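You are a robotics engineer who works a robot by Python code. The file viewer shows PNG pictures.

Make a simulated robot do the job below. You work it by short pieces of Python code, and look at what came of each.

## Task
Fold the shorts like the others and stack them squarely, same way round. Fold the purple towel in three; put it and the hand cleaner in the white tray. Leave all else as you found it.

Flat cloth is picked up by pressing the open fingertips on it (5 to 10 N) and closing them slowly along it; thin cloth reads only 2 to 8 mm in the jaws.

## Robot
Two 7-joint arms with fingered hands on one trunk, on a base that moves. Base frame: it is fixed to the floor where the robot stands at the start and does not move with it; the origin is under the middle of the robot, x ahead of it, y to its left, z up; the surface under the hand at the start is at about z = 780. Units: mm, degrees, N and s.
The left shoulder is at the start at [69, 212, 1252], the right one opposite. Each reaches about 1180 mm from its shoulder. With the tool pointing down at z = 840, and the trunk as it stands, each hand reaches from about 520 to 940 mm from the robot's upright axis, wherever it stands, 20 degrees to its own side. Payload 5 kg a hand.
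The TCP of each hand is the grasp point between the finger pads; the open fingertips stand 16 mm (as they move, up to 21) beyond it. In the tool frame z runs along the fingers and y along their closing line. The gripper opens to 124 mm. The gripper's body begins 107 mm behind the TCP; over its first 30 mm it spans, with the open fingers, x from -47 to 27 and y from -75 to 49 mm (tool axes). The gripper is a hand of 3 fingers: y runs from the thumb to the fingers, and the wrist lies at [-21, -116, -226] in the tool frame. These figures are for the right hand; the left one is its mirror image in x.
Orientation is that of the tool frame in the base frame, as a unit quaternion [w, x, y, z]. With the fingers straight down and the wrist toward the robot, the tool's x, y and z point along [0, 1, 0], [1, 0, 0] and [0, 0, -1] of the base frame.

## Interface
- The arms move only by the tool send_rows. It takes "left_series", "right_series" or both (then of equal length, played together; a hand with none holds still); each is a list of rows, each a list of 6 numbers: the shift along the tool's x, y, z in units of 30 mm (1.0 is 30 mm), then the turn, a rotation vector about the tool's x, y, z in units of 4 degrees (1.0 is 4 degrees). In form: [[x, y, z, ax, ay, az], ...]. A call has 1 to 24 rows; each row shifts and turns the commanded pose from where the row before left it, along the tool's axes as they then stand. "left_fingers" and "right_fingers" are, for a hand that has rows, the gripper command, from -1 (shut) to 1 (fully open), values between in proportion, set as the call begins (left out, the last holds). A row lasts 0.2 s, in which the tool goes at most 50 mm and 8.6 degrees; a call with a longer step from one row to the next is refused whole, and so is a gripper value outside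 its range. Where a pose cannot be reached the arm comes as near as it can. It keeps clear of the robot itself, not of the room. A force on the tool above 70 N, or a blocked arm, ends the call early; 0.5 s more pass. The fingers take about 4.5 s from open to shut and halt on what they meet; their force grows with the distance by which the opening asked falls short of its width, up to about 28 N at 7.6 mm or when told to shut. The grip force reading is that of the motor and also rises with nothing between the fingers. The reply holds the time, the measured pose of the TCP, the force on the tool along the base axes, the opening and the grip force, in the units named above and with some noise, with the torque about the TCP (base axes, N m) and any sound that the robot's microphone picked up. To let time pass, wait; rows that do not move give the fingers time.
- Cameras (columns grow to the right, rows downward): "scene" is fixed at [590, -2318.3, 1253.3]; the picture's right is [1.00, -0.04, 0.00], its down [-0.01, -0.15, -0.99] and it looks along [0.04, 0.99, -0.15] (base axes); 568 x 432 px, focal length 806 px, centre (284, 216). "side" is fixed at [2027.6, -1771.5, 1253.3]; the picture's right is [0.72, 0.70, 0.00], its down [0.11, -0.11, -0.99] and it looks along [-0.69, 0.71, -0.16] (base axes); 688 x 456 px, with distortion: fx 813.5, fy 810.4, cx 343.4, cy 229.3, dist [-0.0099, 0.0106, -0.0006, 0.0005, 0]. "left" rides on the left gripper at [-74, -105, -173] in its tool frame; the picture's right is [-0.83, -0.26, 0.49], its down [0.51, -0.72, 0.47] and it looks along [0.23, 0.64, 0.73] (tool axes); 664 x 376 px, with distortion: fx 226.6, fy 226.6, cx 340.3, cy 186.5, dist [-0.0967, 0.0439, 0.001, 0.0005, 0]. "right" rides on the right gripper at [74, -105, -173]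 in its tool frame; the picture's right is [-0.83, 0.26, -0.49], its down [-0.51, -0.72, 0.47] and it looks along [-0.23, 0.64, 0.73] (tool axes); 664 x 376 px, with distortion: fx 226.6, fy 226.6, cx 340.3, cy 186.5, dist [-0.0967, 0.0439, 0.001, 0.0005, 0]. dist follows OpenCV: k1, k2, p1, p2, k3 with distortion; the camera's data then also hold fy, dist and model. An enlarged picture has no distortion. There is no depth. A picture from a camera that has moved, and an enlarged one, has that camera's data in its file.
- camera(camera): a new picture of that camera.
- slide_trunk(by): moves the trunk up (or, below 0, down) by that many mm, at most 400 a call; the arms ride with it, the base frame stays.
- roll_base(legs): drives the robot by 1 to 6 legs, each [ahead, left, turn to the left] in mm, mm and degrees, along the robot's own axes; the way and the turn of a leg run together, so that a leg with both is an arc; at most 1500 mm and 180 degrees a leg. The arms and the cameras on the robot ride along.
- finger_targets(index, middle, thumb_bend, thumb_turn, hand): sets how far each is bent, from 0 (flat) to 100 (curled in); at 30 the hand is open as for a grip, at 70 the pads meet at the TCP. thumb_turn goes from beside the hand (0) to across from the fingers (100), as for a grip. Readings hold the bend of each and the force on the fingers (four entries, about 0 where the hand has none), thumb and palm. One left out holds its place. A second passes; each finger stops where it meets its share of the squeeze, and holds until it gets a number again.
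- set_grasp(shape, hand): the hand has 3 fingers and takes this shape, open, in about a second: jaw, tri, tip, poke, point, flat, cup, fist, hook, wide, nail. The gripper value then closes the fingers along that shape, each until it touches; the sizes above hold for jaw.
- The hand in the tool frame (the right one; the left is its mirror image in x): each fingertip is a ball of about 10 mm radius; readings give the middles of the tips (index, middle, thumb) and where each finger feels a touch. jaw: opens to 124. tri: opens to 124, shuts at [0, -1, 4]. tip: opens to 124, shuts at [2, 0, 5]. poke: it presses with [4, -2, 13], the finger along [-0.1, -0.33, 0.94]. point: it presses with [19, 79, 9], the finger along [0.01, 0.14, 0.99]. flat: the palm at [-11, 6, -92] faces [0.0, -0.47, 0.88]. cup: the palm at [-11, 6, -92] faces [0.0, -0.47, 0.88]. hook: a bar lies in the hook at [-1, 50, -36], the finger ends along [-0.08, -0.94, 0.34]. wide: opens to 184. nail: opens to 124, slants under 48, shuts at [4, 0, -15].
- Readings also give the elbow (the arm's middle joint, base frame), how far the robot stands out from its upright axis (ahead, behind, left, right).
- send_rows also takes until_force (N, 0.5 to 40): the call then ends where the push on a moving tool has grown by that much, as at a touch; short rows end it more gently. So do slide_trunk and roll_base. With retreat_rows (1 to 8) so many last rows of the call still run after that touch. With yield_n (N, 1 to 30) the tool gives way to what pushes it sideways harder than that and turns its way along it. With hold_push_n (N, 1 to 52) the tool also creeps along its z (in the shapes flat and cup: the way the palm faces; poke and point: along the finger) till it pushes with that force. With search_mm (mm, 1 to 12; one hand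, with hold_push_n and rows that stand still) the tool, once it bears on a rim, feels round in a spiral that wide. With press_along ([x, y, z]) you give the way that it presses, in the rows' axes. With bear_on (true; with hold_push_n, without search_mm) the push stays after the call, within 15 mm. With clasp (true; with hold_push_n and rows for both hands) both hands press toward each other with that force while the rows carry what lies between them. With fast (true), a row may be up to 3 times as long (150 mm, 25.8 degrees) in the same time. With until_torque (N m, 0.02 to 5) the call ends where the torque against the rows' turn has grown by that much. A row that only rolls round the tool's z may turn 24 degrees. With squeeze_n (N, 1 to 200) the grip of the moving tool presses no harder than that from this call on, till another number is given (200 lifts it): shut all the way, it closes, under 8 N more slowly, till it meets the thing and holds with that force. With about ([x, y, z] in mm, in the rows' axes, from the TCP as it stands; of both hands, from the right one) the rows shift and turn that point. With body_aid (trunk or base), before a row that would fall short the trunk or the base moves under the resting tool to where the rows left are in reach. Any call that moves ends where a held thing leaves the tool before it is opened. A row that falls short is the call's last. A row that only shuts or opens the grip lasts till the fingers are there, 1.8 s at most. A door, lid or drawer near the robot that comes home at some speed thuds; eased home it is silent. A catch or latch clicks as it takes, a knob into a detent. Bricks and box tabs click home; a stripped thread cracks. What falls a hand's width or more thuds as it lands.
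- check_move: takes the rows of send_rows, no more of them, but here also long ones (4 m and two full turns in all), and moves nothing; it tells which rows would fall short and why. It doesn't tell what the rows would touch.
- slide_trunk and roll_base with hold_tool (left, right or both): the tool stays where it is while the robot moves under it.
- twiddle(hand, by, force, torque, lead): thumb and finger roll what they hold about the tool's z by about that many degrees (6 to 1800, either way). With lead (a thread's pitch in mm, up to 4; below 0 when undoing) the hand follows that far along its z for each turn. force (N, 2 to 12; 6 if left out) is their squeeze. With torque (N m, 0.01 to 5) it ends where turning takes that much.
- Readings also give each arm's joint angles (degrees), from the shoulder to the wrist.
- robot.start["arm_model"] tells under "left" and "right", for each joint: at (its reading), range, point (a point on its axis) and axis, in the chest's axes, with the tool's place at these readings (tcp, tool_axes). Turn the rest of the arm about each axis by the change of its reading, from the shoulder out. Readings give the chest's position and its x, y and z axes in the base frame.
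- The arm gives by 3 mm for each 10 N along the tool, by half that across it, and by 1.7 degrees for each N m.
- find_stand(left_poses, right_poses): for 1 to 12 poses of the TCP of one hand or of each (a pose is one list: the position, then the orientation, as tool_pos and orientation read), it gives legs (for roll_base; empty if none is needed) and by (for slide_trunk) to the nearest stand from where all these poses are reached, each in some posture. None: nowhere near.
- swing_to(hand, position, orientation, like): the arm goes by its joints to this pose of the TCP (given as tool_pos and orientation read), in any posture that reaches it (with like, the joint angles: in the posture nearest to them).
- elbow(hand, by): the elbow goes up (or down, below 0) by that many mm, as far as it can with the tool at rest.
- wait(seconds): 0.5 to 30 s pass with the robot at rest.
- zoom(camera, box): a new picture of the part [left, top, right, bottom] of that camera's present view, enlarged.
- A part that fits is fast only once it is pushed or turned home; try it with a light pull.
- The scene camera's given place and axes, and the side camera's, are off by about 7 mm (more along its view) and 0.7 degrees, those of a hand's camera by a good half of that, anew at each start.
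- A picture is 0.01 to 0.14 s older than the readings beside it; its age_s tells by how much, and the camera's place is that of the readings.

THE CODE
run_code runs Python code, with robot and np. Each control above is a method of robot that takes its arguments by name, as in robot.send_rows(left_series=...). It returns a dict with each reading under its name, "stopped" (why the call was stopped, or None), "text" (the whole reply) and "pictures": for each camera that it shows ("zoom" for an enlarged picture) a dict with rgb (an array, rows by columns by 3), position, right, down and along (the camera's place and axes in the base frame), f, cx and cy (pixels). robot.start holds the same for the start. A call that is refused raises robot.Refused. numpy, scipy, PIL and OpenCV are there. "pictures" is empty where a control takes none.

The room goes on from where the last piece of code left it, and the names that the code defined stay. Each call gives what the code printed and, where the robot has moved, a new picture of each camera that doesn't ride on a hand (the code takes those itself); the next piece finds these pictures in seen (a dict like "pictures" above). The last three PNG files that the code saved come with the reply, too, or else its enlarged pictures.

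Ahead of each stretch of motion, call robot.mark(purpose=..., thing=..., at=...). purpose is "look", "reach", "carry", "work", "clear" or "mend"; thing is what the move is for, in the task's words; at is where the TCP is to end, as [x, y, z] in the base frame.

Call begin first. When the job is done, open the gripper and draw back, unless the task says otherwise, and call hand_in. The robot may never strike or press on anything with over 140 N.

Request:
begin()

```text
The code runs in /workdir/runs/start0.
clock: 0.0
left_tool_pos: [719.5, 6.5, 946.8]
left_orientation: [-0.001, 0.706, 0.708, 0.002]
left_wrist_force: [0.0, 0.0, 0.0]
left_ft_torque: [0.0, 0.0, 0.0]
left_gripper_width: 123.8
left_grasp_force: 0.1
left_shape: jaw
left_bend: [30.0, 30.0, 30.0, 97.0]
left_finger forces: [0.0, 0.0, 0.0, 0.0, 0.1, 0.0]
left_fingertips: [[-9.0, 70.7, 3.8], [15.9, 72.2, 5.2], [0.7, -71.5, 1.5]]
left_joint angles: [81.0, 27.7, -58.1, 112.6, 29.7, -97.5, 61.6]
left_elbow: [438.1, 406.9, 1015.8]
right_tool_pos: [551.3, -623.5, 998.9]
right_orientation: [0.0, 0.704, 0.71, -0.001]
right_wrist_force: [0.0, 0.0, 0.0]
right_ft_torque: [0.0, 0.0, 0.0]
right_gripper_width: 123.8
right_grasp_force: 0.1
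right_shape: jaw
right_bend: [30.0, 30.0, 30.0, 97.0]
right_finger forces: [0.1, 0.0, 0.0, 0.0, 0.0, 0.0]
right_fingertips: [[8.4, 71.2, 4.1], [-15.8, 71.5, 4.8], [0.2, -71.5, 2.4]]
right_joint angles: [17.7, 54.8, 36.5, 112.9, 62.7, -87.0, -0.3]
right_elbow: [60.0, -614.9, 993.1]
trunk travel left (down, up): [-446.0, 118.0]
robot x, y, heading: [1.9, -1.3, -0.0]
stands out: [810.0, 260.0, 500.0, 720.0]
chest position: [51.1, 0.0, 1261.0]
chest axes: [[0.8981, 0.0, -0.4398], [0.0, 1.0, 0.0], [0.4398, 0.0, 0.8981]]
at 0 s; pictures: scene, side
```

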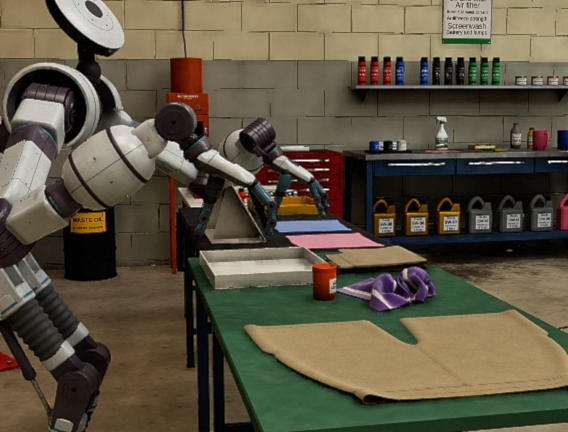

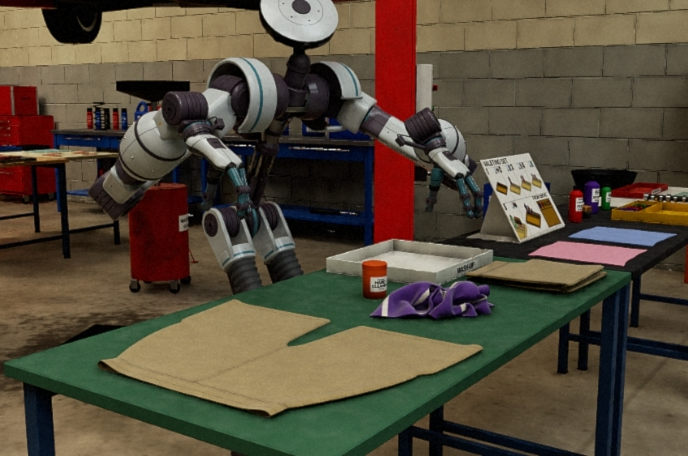

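```python
from PIL import Image
import cv2, json
print(robot.start.keys())
print(robot.start['arm_model'])
def save(p, name, s=1):
    im=Image.fromarray(p['rgb'])
    if s!=1: im=im.resize((int(im.width*s),int(im.height*s)),Image.LANCZOS)
    im.save(name)
for c in ['scene','side']:
    p=robot.start['pictures'][c]
    print({k:v for k,v in p.items() if k!='rgb'})
l=robot.camera(camera='left')['pictures']['left']; r=robot.camera(camera='right')['pictures']['right']
print({k:v for k,v in l.items() if k!='rgb'})
save(l,'l.png',2); save(r,'r.png',2)
z=robot.zoom(camera='side',box=[440,230,640,330])['pictures']['zoom']; save(z,'z.png')
print(z['rgb'].shape,{k:v for k,v in z.items() if k!='rgb'})
```

```text
dict_keys(['stopped', 'text', 'clock', 'left_tool_pos', 'left_orientation', 'left_wrist_force', 'left_ft_torque', 'left_gripper_width', 'left_grasp_force', 'left_shape', 'left_bend', 'left_finger forces', 'left_fingertips', 'left_joint angles', 'left_elbow', 'right_tool_pos', 'right_orientation', 'right_wrist_force', 'right_ft_torque', 'right_gripper_width', 'right_grasp_force', 'right_shape', 'right_bend', 'right_finger forces', 'right_fingertips', 'right_joint angles', 'right_elbow', 'trunk travel left (down, up)', 'robot x, y, heading', 'stands out', 'chest position', 'chest axes', 'pictures', 'arm_model'])
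{'left': {'at': [80.97, 27.67, -58.07, 112.56, 29.71, -97.48, 61.57], 'range': [[-66.0, 170.0], [-23.0, 147.0], [-147.0, 147.0], [2.0, 144.0], [-164.0, 164.0], [-115.0, 115.0], [-172.0, 172.0]], 'point': [[20.0, 127.9, 0.0], [20.0, 211.7, 0.0], [145.5, 278.4, -19.9], [455.4, 406.9, -49.9], [505.1, 288.6, 19.4], [535.3, 26.7, 163.1], [584.3, 26.9, 138.3]], 'axis': [[0.0, -1.0, 0.0], [0.1569, 0.0, 0.9876], [-0.8747, -0.4643, 0.139], [0.1094, -0.4684, -0.8767], [-0.1005, 0.8723, -0.4786], [-0.3952, -0.4764, -0.7854], [-0.8923, -0.0042, 0.4515]], 'slides': [False, False, False, False, False, False, False], 'tcp': [738.7, 6.4, 11.7], 'tool_axes': [[-0.004, 1.0, 0.0016], [0.8976, 0.0028, 0.4409], [0.4409, 0.0032, -0.8976]]}, 'right': {'at': [17.73, 54.82, 36.5, 112.87, 62.73, -86.98, -0.32], 'range': [[-66.0, 170.0], [-23.0, 147.0], [-147.0, 147.0], [2.0, 144.0], [-164.0, 164.0], [-115.0, 115.0], [-172.0, 172.0]], 'point': [[20.0, -128.0, 0.0], [20.0, -211.7, 0.0], [45.2, -329.0, -78.8], [126.1, -615.0, -237.1], [211.3, -646.6, -123.1], [361.7, -646.0, 136.8], [410.7, -645.7, 111.8]], 'axis': [[0.0, -1.0, 0.0], [-0.9525, 0.0, -0.3046], [0.1755, -0.8173, -0.5488], [-0.7666, -0.4632, 0.4446], [0.5009, 0.0019, 0.8655], [0.0058, -1.0, -0.0012], [0.8907, 0.0057, -0.4545]], 'slides': [False, False, False, False, False, False, False], 'tcp': [564.4, -623.6, -15.3], 'tool_axes': [[-0.0083, 1.0, -0.0037], [0.899, 0.0091, 0.4379], [0.4379, 0.0003, -0.899]]}}
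{'position': array([  590. , -2318.3,  1253.3]), 'right': array([ 0.999 , -0.0437,  0.    ]), 'down': array([-0.0066, -0.1514, -0.9885]), 'along': array([ 0.0432,  0.9875, -0.1515]), 'f': 806.1, 'cx': 284.0, 'cy': 216.0, 'age_s': 0.105}
{'position': array([ 2027.6, -1771.5,  1253.3]), 'right': array([0.7155, 0.6986, 0.    ]), 'down': array([ 0.1087, -0.1113, -0.9878]), 'along': array([-0.6901,  0.7068, -0.1556]), 'f': 813.5, 'cx': 343.4, 'cy': 229.3, 'fy': 810.4, 'dist': array([-0.0099,  0.0106, -0.0006,  0.0005,  0.    ]), 'model': 'radial', 'age_s': 0.134}
{'position': array([ 615. ,  -68.5, 1118.6]), 'right': array([-0.259 , -0.8304, -0.4933]), 'down': array([-0.7224,  0.5056, -0.4717]), 'along': array([ 0.6411,  0.2343, -0.7309]), 'f': 226.6, 'cx': 340.3, 'cy': 186.5, 'fy': 226.6, 'dist': array([-0.0967,  0.0439,  0.001 ,  0.0005,  0.    ]), 'model': 'radial', 'age_s': 0.118}
(452, 688, 3) {'position': array([ 2027.6, -1771.5,  1253.3]), 'right': array([0.7155, 0.6986, 0.    ]), 'down': array([ 0.1087, -0.1113, -0.9878]), 'along': array([-0.6901,  0.7068, -0.1556]), 'f': 2794.2, 'cx': -331.8, 'cy': 50.9, 'age_s': 0.134}
at 0 s; pictures: l.png, r.png, z.png
```

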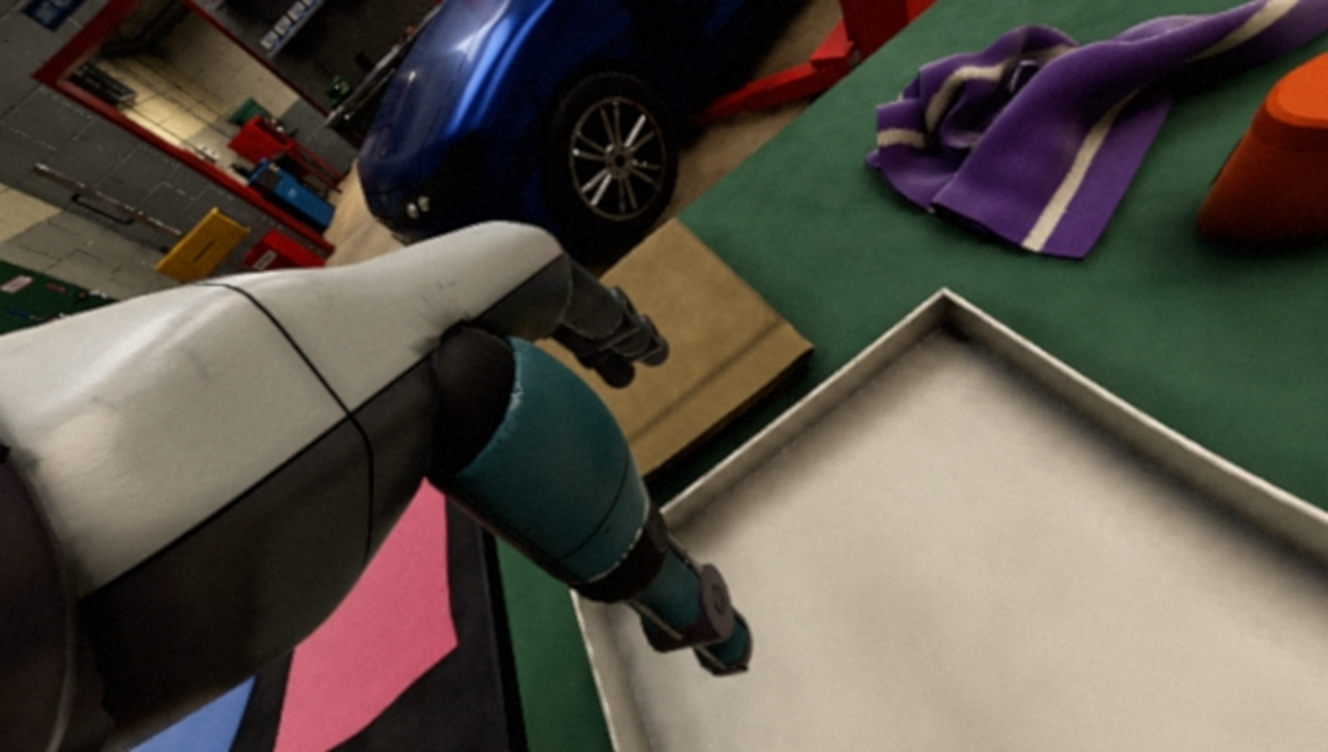

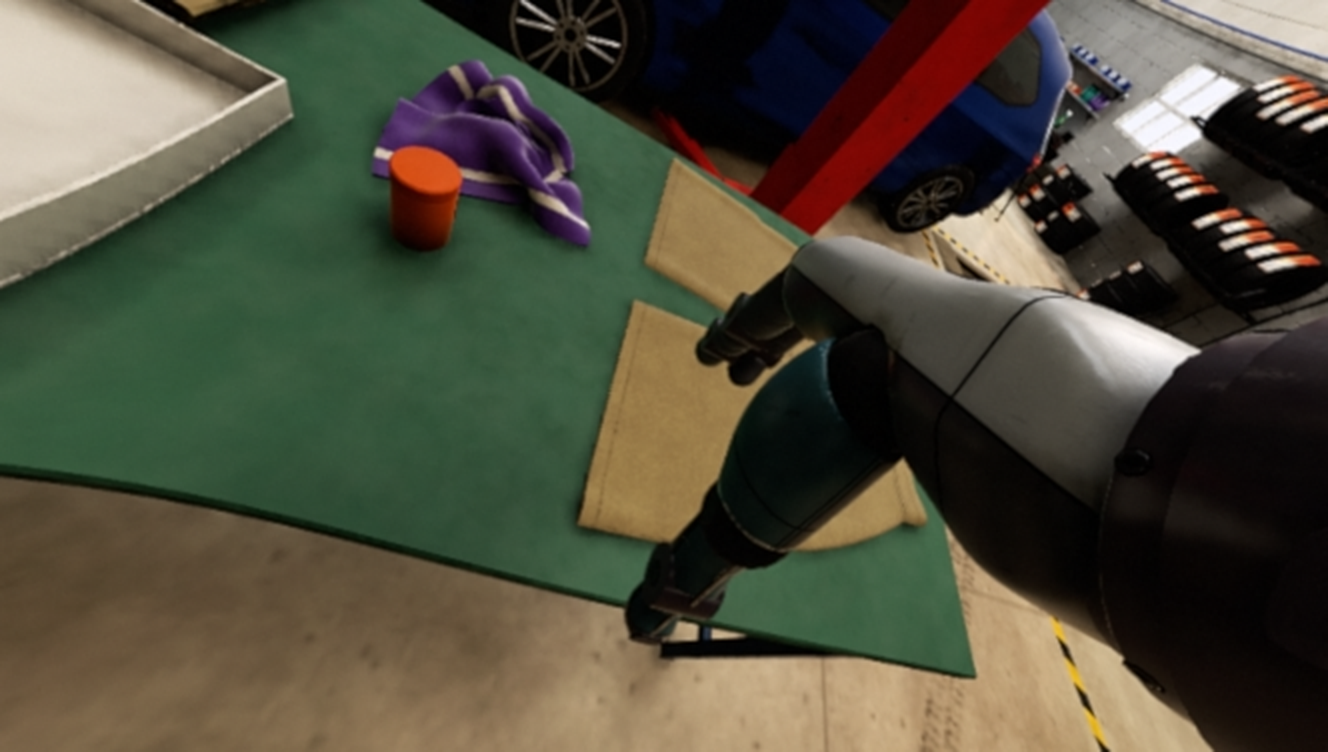

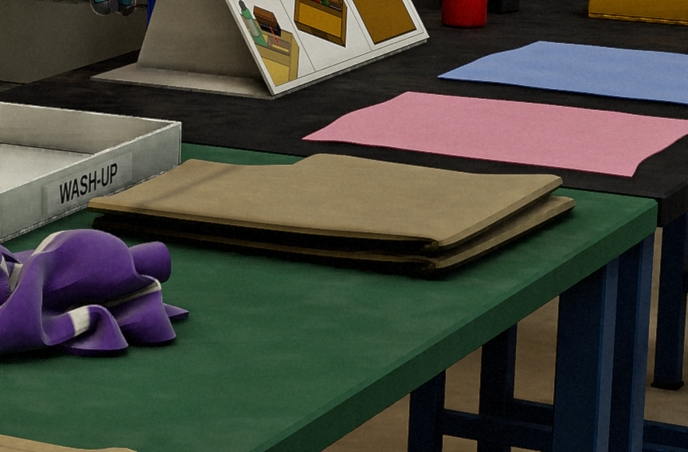

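```python
def Z(cam,box,name=None,s=1):
    z=robot.zoom(camera=cam,box=box)['pictures']['zoom']
    if name: save(z,name,s)
    return z
z1=Z('side',[465,245,615,305],'a.png',2)
z2=Z('scene',[318,232,436,282],'b.png',2)
z3=Z('side',[80,280,500,430],'c.png',2)
```

```text
at 0 s; pictures: a.png, b.png, c.png
```

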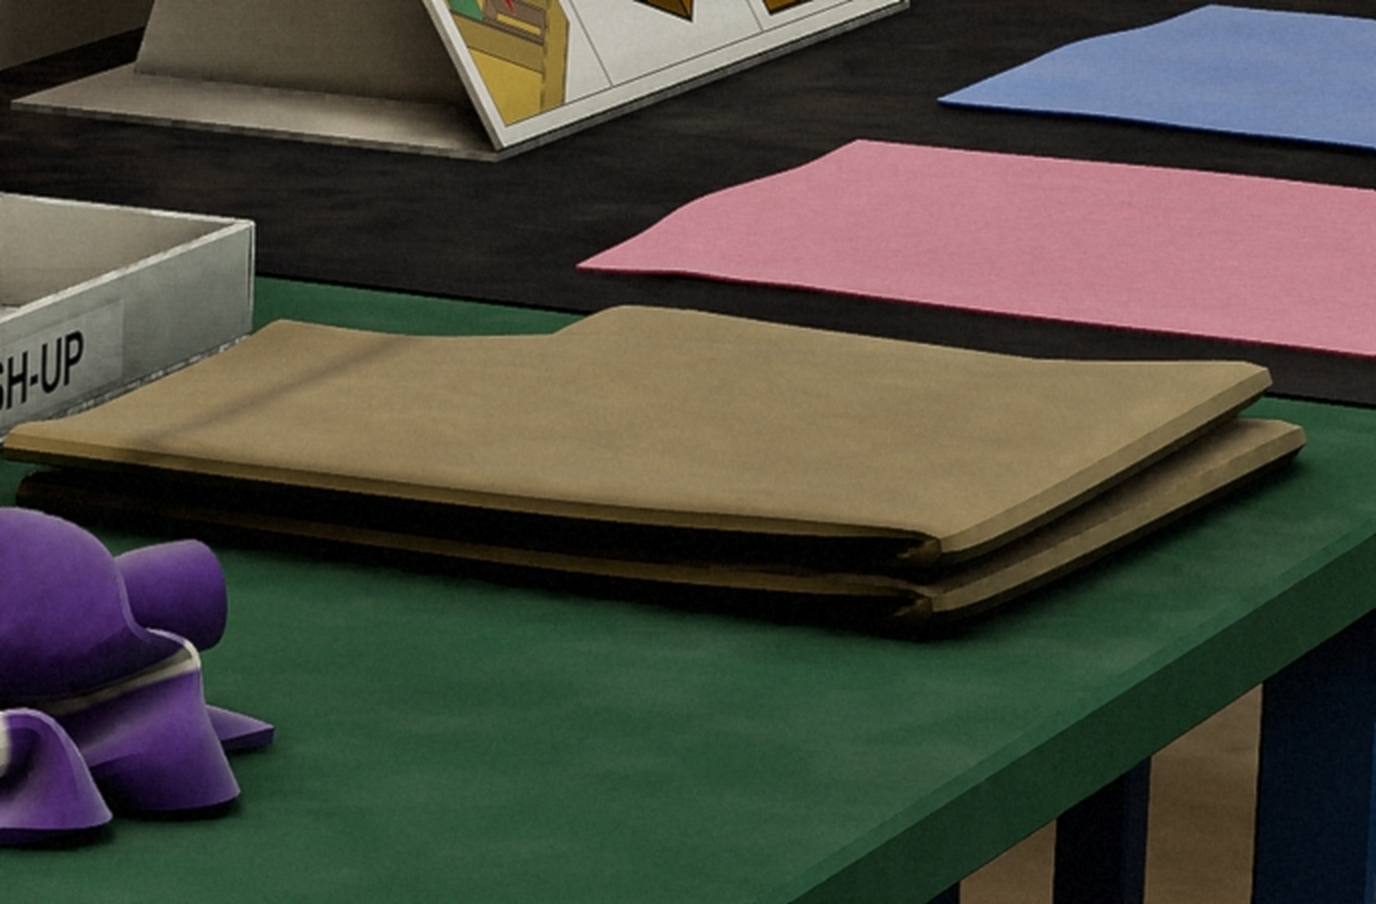

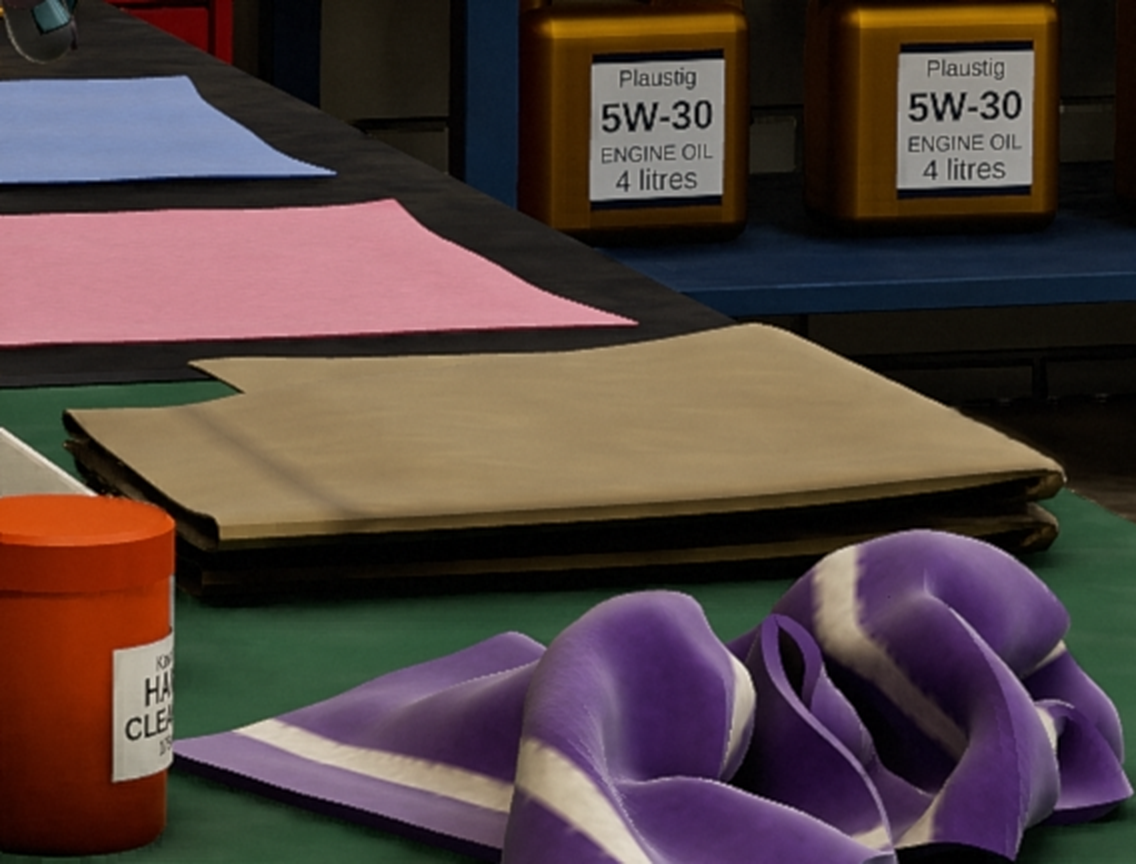

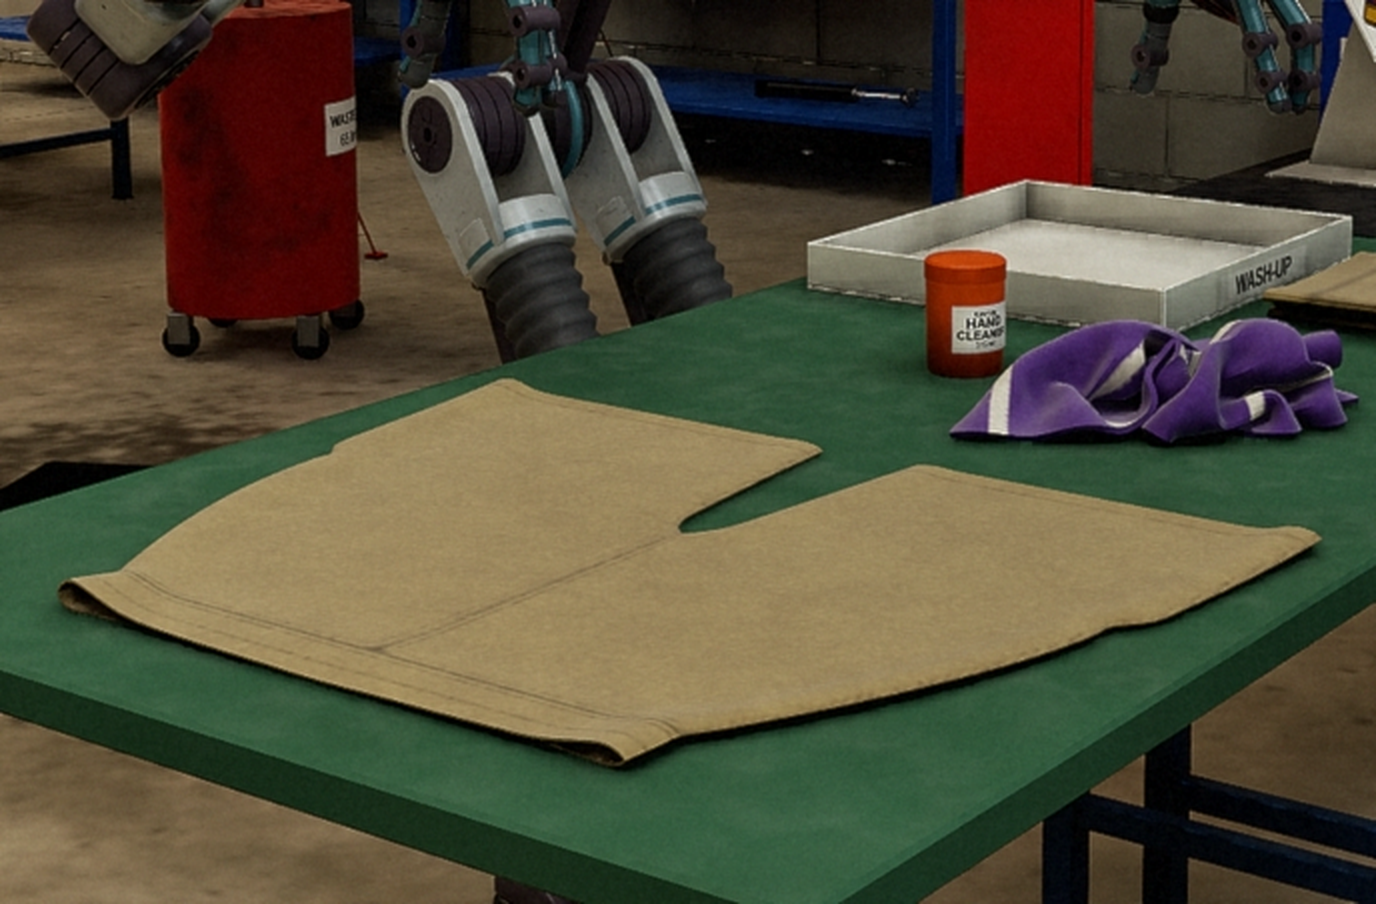

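```python
def proj(p,P):
    P=np.asarray(P,float); d=P-np.asarray(p['position'])
    x=d@np.asarray(p['right']); y=d@np.asarray(p['down']); z=d@np.asarray(p['along'])
    z=np.where(z<1e-3,1e-3,z)
    x=x/z; y=y/z
    if p.get('dist') is not None:
        k1,k2,p1,p2,k3=p['dist']; r2=x*x+y*y
        f=1+k1*r2+k2*r2**2+k3*r2**3
        x,y=x*f+2*p1*x*y+p2*(r2+2*x*x), y*f+p1*(r2+2*y*y)+2*p2*x*y
    return np.stack([p['cx']+p['f']*x,p['cy']+p.get('fy',p['f'])*y],-1)
def ray(p,u,v):
    x=(u-p['cx'])/p['f']; y=(v-p['cy'])/p.get('fy',p['f'])
    if p.get('dist') is not None:
        q=cv2.undistortPointsIter(np.array([[[x,y]]],float),np.eye(3),np.array(p['dist'],float),None,None,(cv2.TERM_CRITERIA_COUNT|cv2.TERM_CRITERIA_EPS,100,1e-9))[0,0]
        x,y=q
    d=x*np.asarray(p['right'])+y*np.asarray(p['down'])+np.asarray(p['along'])
    return np.asarray(p['position'],float),d/np.linalg.norm(d)
def hit(p,u,v,z=780):
    o,d=ray(p,u,v); return o+d*(z-o[2])/d[2]
def tri(*obs):
    A=np.zeros((3,3));b=np.zeros(3);R=[]
    for p,u,v in obs:
        o,d=ray(p,u,v);M=np.eye(3)-np.outer(d,d);A+=M;b+=M@o;R.append((o,M))
    X=np.linalg.solve(A,b)
    return X,[round(float(np.linalg.norm(M@(X-o))),1) for o,M in R]
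def top(p,xr,yr,z=780,s=1.0,name=None,grid=100,pts=None):
    # picture: up = +x, left = +y
    xs=np.arange(xr[1],xr[0],-1/s); ys=np.arange(yr[1],yr[0],-1/s)
    X,Y=np.meshgrid(xs,ys,indexing='ij')
    uv=proj(p,np.stack([X,Y,np.full_like(X,z)],-1)).astype(np.float32)
    im=cv2.remap(np.ascontiguousarray(p['rgb']),uv[...,0]-0.5,uv[...,1]-0.5,cv2.INTER_CUBIC)
    if grid:
        ov=im.copy()
        for x in range(int(np.ceil(xr[0]/grid))*grid,int(xr[1]),grid):
            r_=int((xr[1]-x)*s); cv2.line(ov,(0,r_),(im.shape[1],r_),(255,255,255),1)
        for y in range(int(np.ceil(yr[0]/grid))*grid,int(yr[1]),grid):
            c=int((yr[1]-y)*s); cv2.line(ov,(c,0),(c,im.shape[0]),(255,255,255),1)
        im=cv2.addWeighted(ov,0.3,im,0.7,0)
        for x in range(int(np.ceil(xr[0]/grid))*grid,int(xr[1]),grid):
            cv2.putText(im,str(x),(2,int((xr[1]-x)*s)-2),0,0.4,(255,255,0),1)
        for y in range(int(np.ceil(yr[0]/grid))*grid,int(yr[1]),grid):
            cv2.putText(im,str(y),(int((yr[1]-y)*s)+2,12),0,0.4,(0,255,255),1)
    if pts is not None:
        for q in pts: cv2.circle(im,(int((yr[1]-q[1])*s),int((xr[1]-q[0])*s)),4,(255,0,0),1)
    if name: Image.fromarray(im).save(name)
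    return im
sc=Z('scene',[180,230,568,432]); sd=Z('side',[0,220,640,456])
a=top(sc,(400,1300),(-1300,300),name='a.png',s=0.9); b=top(sd,(400,1300),(-1300,300),name='b.png',s=0.9)
c=top(r,(400,1300),(-1300,300),s=0.9,name='c.png')
```

```text
at 0 s; pictures: a.png, b.png, c.png
```

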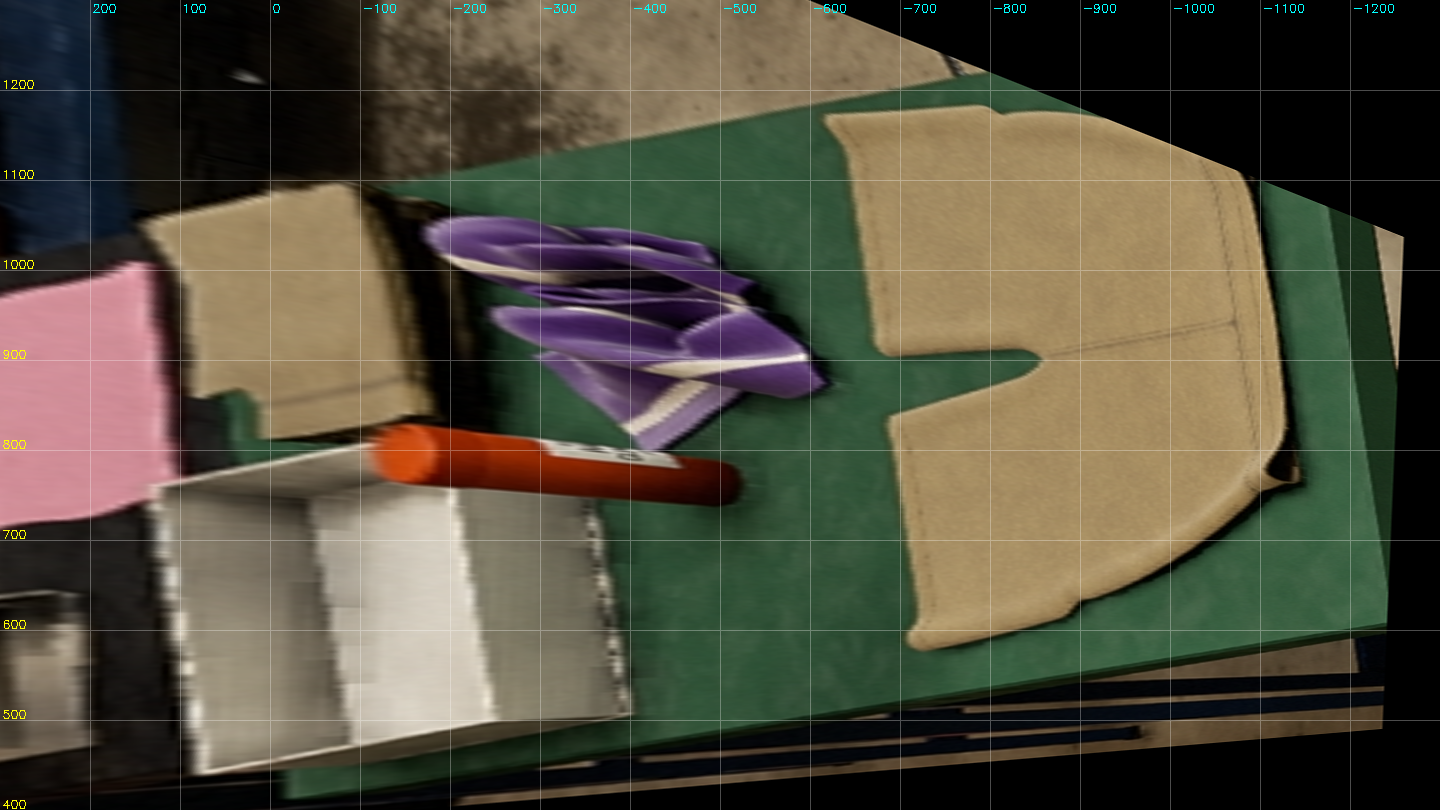

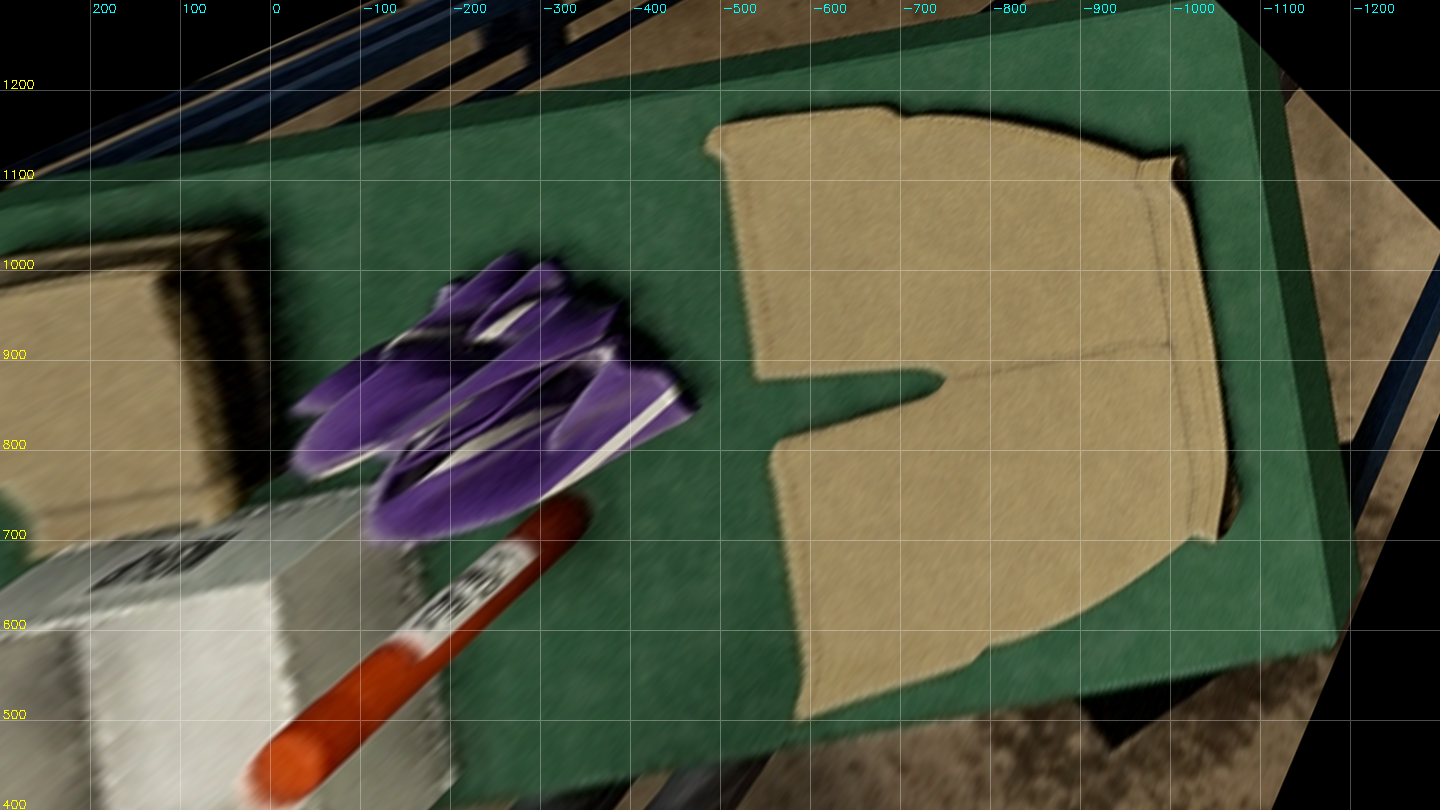

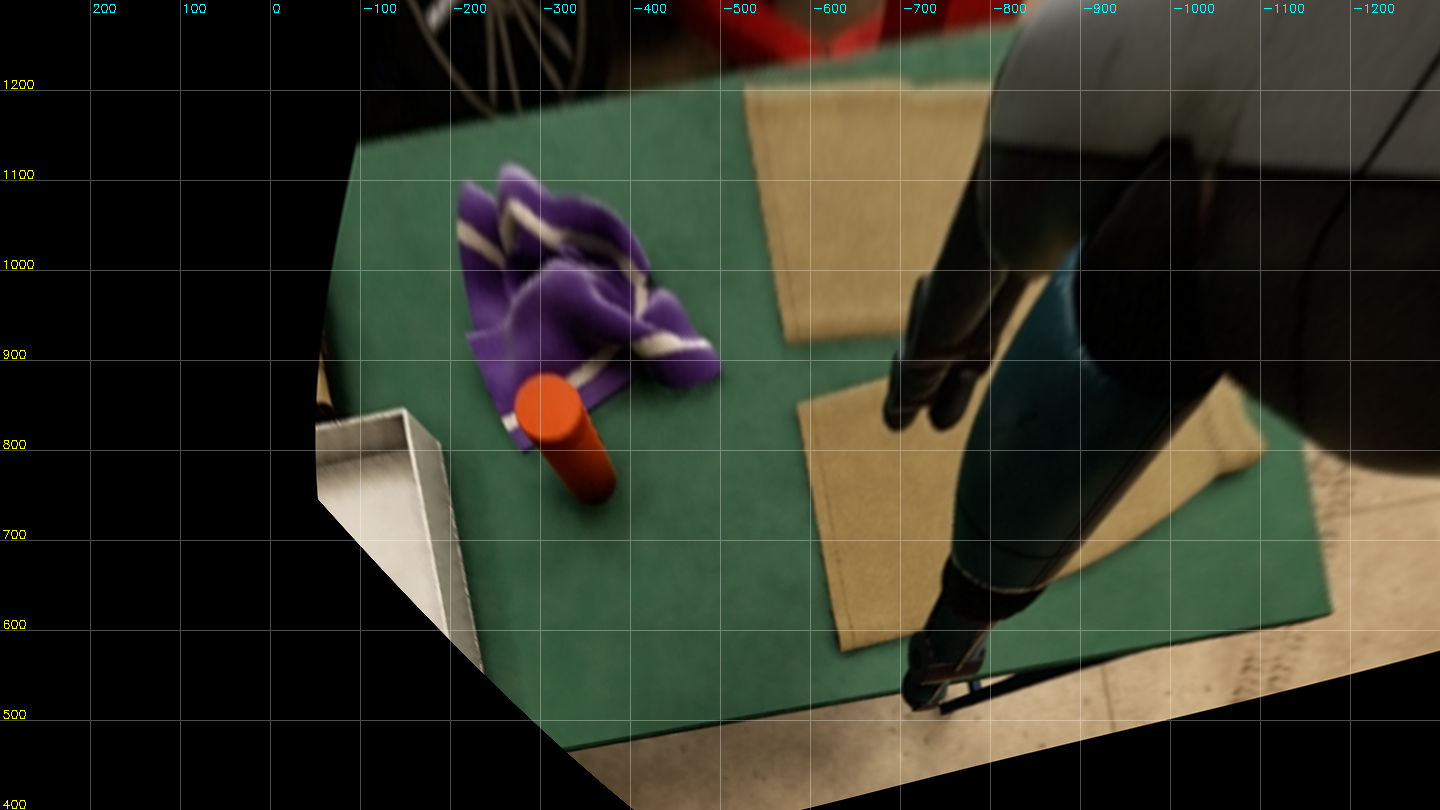

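```python
L1=Z('left',[250,60,450,260],'a.png',2)
L2=Z('left',[410,0,664,170],'b.png',2)
R1=Z('right',[160,10,400,150],'c.png',2)
for q in (L1,L2,R1): print(q['rgb'].shape,{k:v for k,v in q.items() if k!='rgb'})
```

```text
(377, 664, 3) {'position': array([ 615. ,  -68.5, 1118.6]), 'right': array([-0.259 , -0.8304, -0.4933]), 'down': array([-0.7224,  0.5056, -0.4717]), 'along': array([ 0.6411,  0.2343, -0.7309]), 'f': 410.7, 'cx': 313.4, 'cy': 239.7, 'age_s': 0.118}
(377, 664, 3) {'position': array([ 615. ,  -68.5, 1118.6]), 'right': array([-0.259 , -0.8304, -0.4933]), 'down': array([-0.7224,  0.5056, -0.4717]), 'along': array([ 0.6411,  0.2343, -0.7309]), 'f': 473.4, 'cx': -82.8, 'cy': 411.4, 'age_s': 0.118}
(377, 664, 3) {'position': array([ 445.5, -551.7, 1172.8]), 'right': array([ 0.2704, -0.8267,  0.4933]), 'down': array([-0.718 , -0.5145, -0.4687]), 'along': array([ 0.6413, -0.2275, -0.7328]), 'f': 570.1, 'cx': 493.0, 'cy': 469.2, 'age_s': 0.117}
at 0 s; pictures: a.png, b.png, c.png
```

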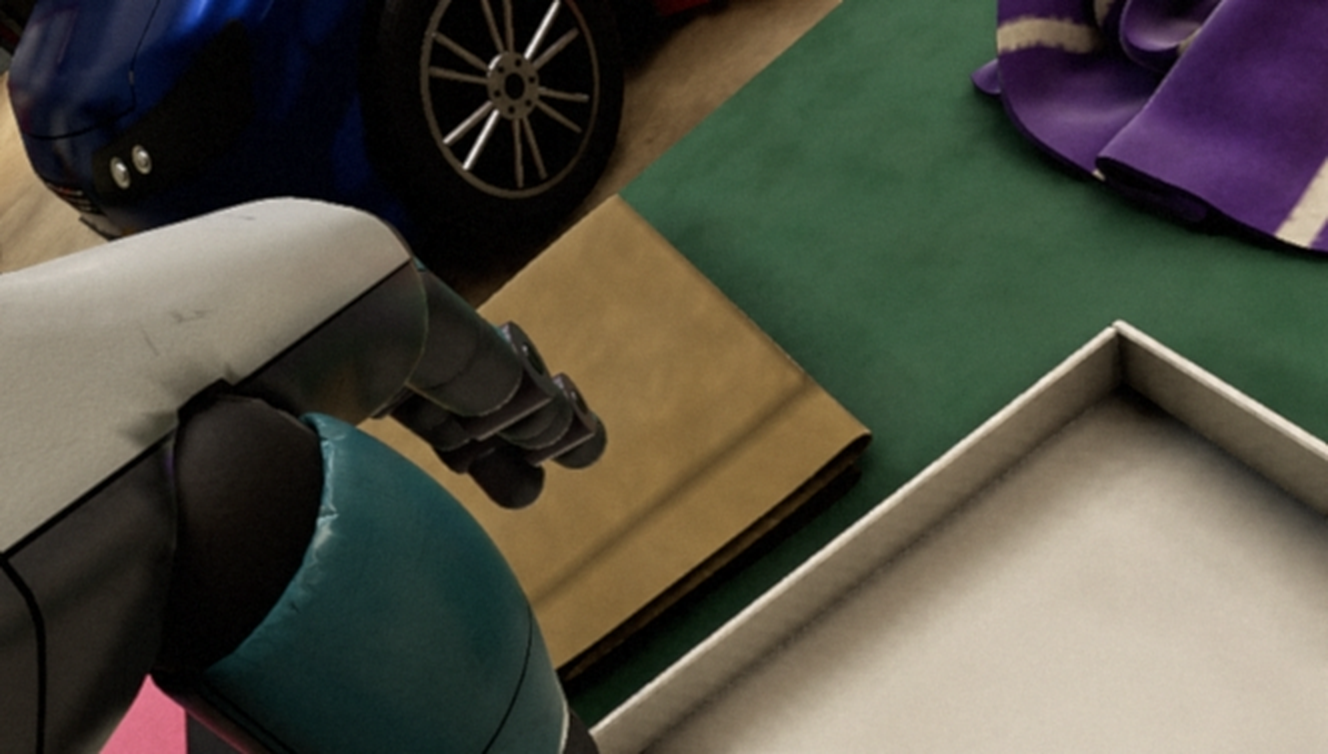

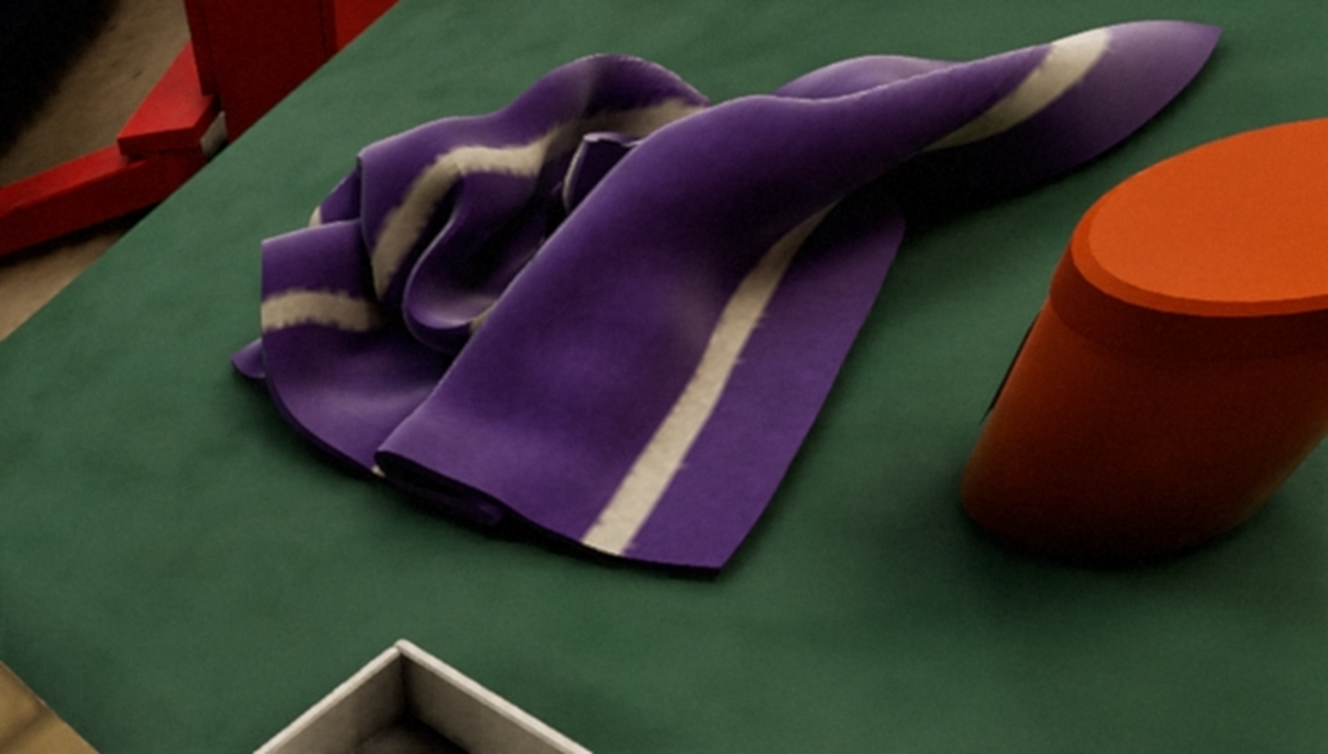

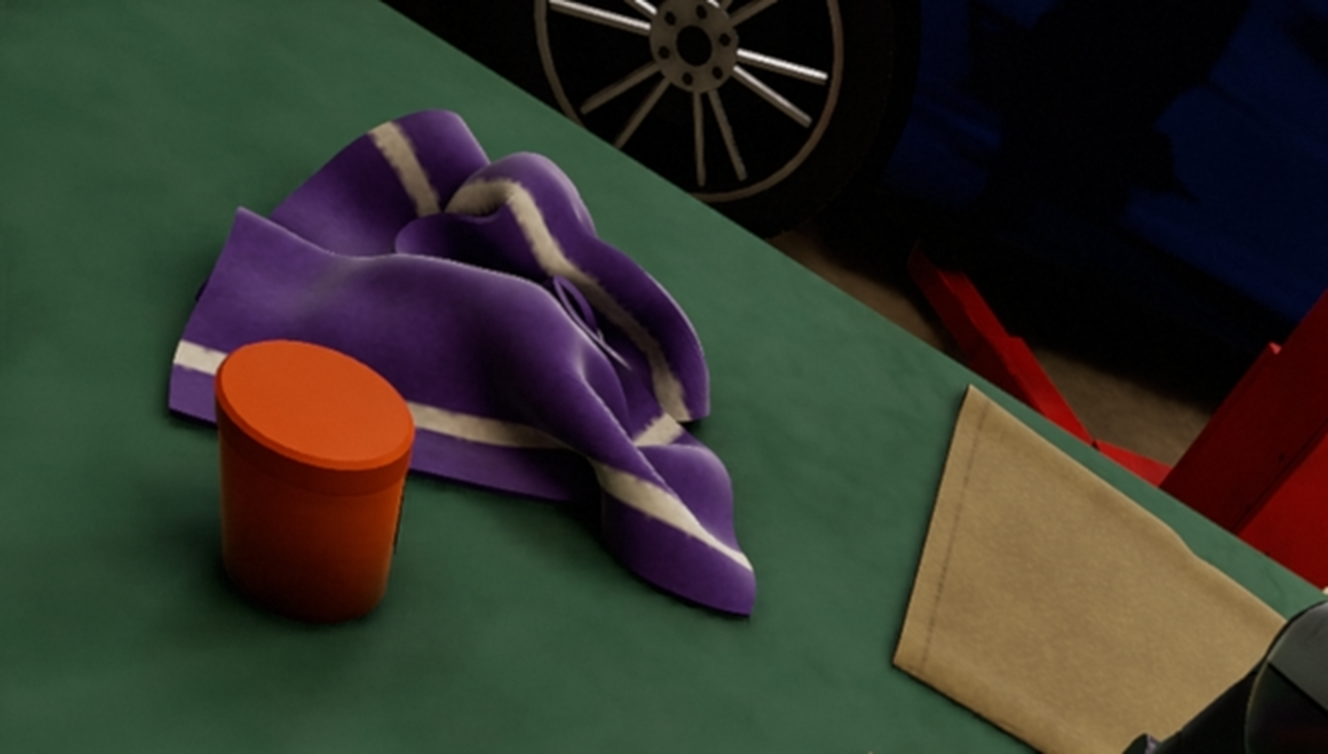

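```python
S1=Z('side',[318,225,508,335],'a.png',2)
C1=Z('scene',[190,235,445,320],'b.png',2.4)
R2=Z('right',[0,0,170,150],'c.png',2)
for q in (S1,C1,R2): print(q['rgb'].shape,q['f'],q['cx'],q['cy'])
```

```text
(452, 688, 3) 2944.9 91.8 41.7
(432, 568, 3) 1795.6 209.4 79.0
(377, 664, 3) 532.7 925.5 463.2
at 0 s; pictures: a.png, b.png, c.png
```

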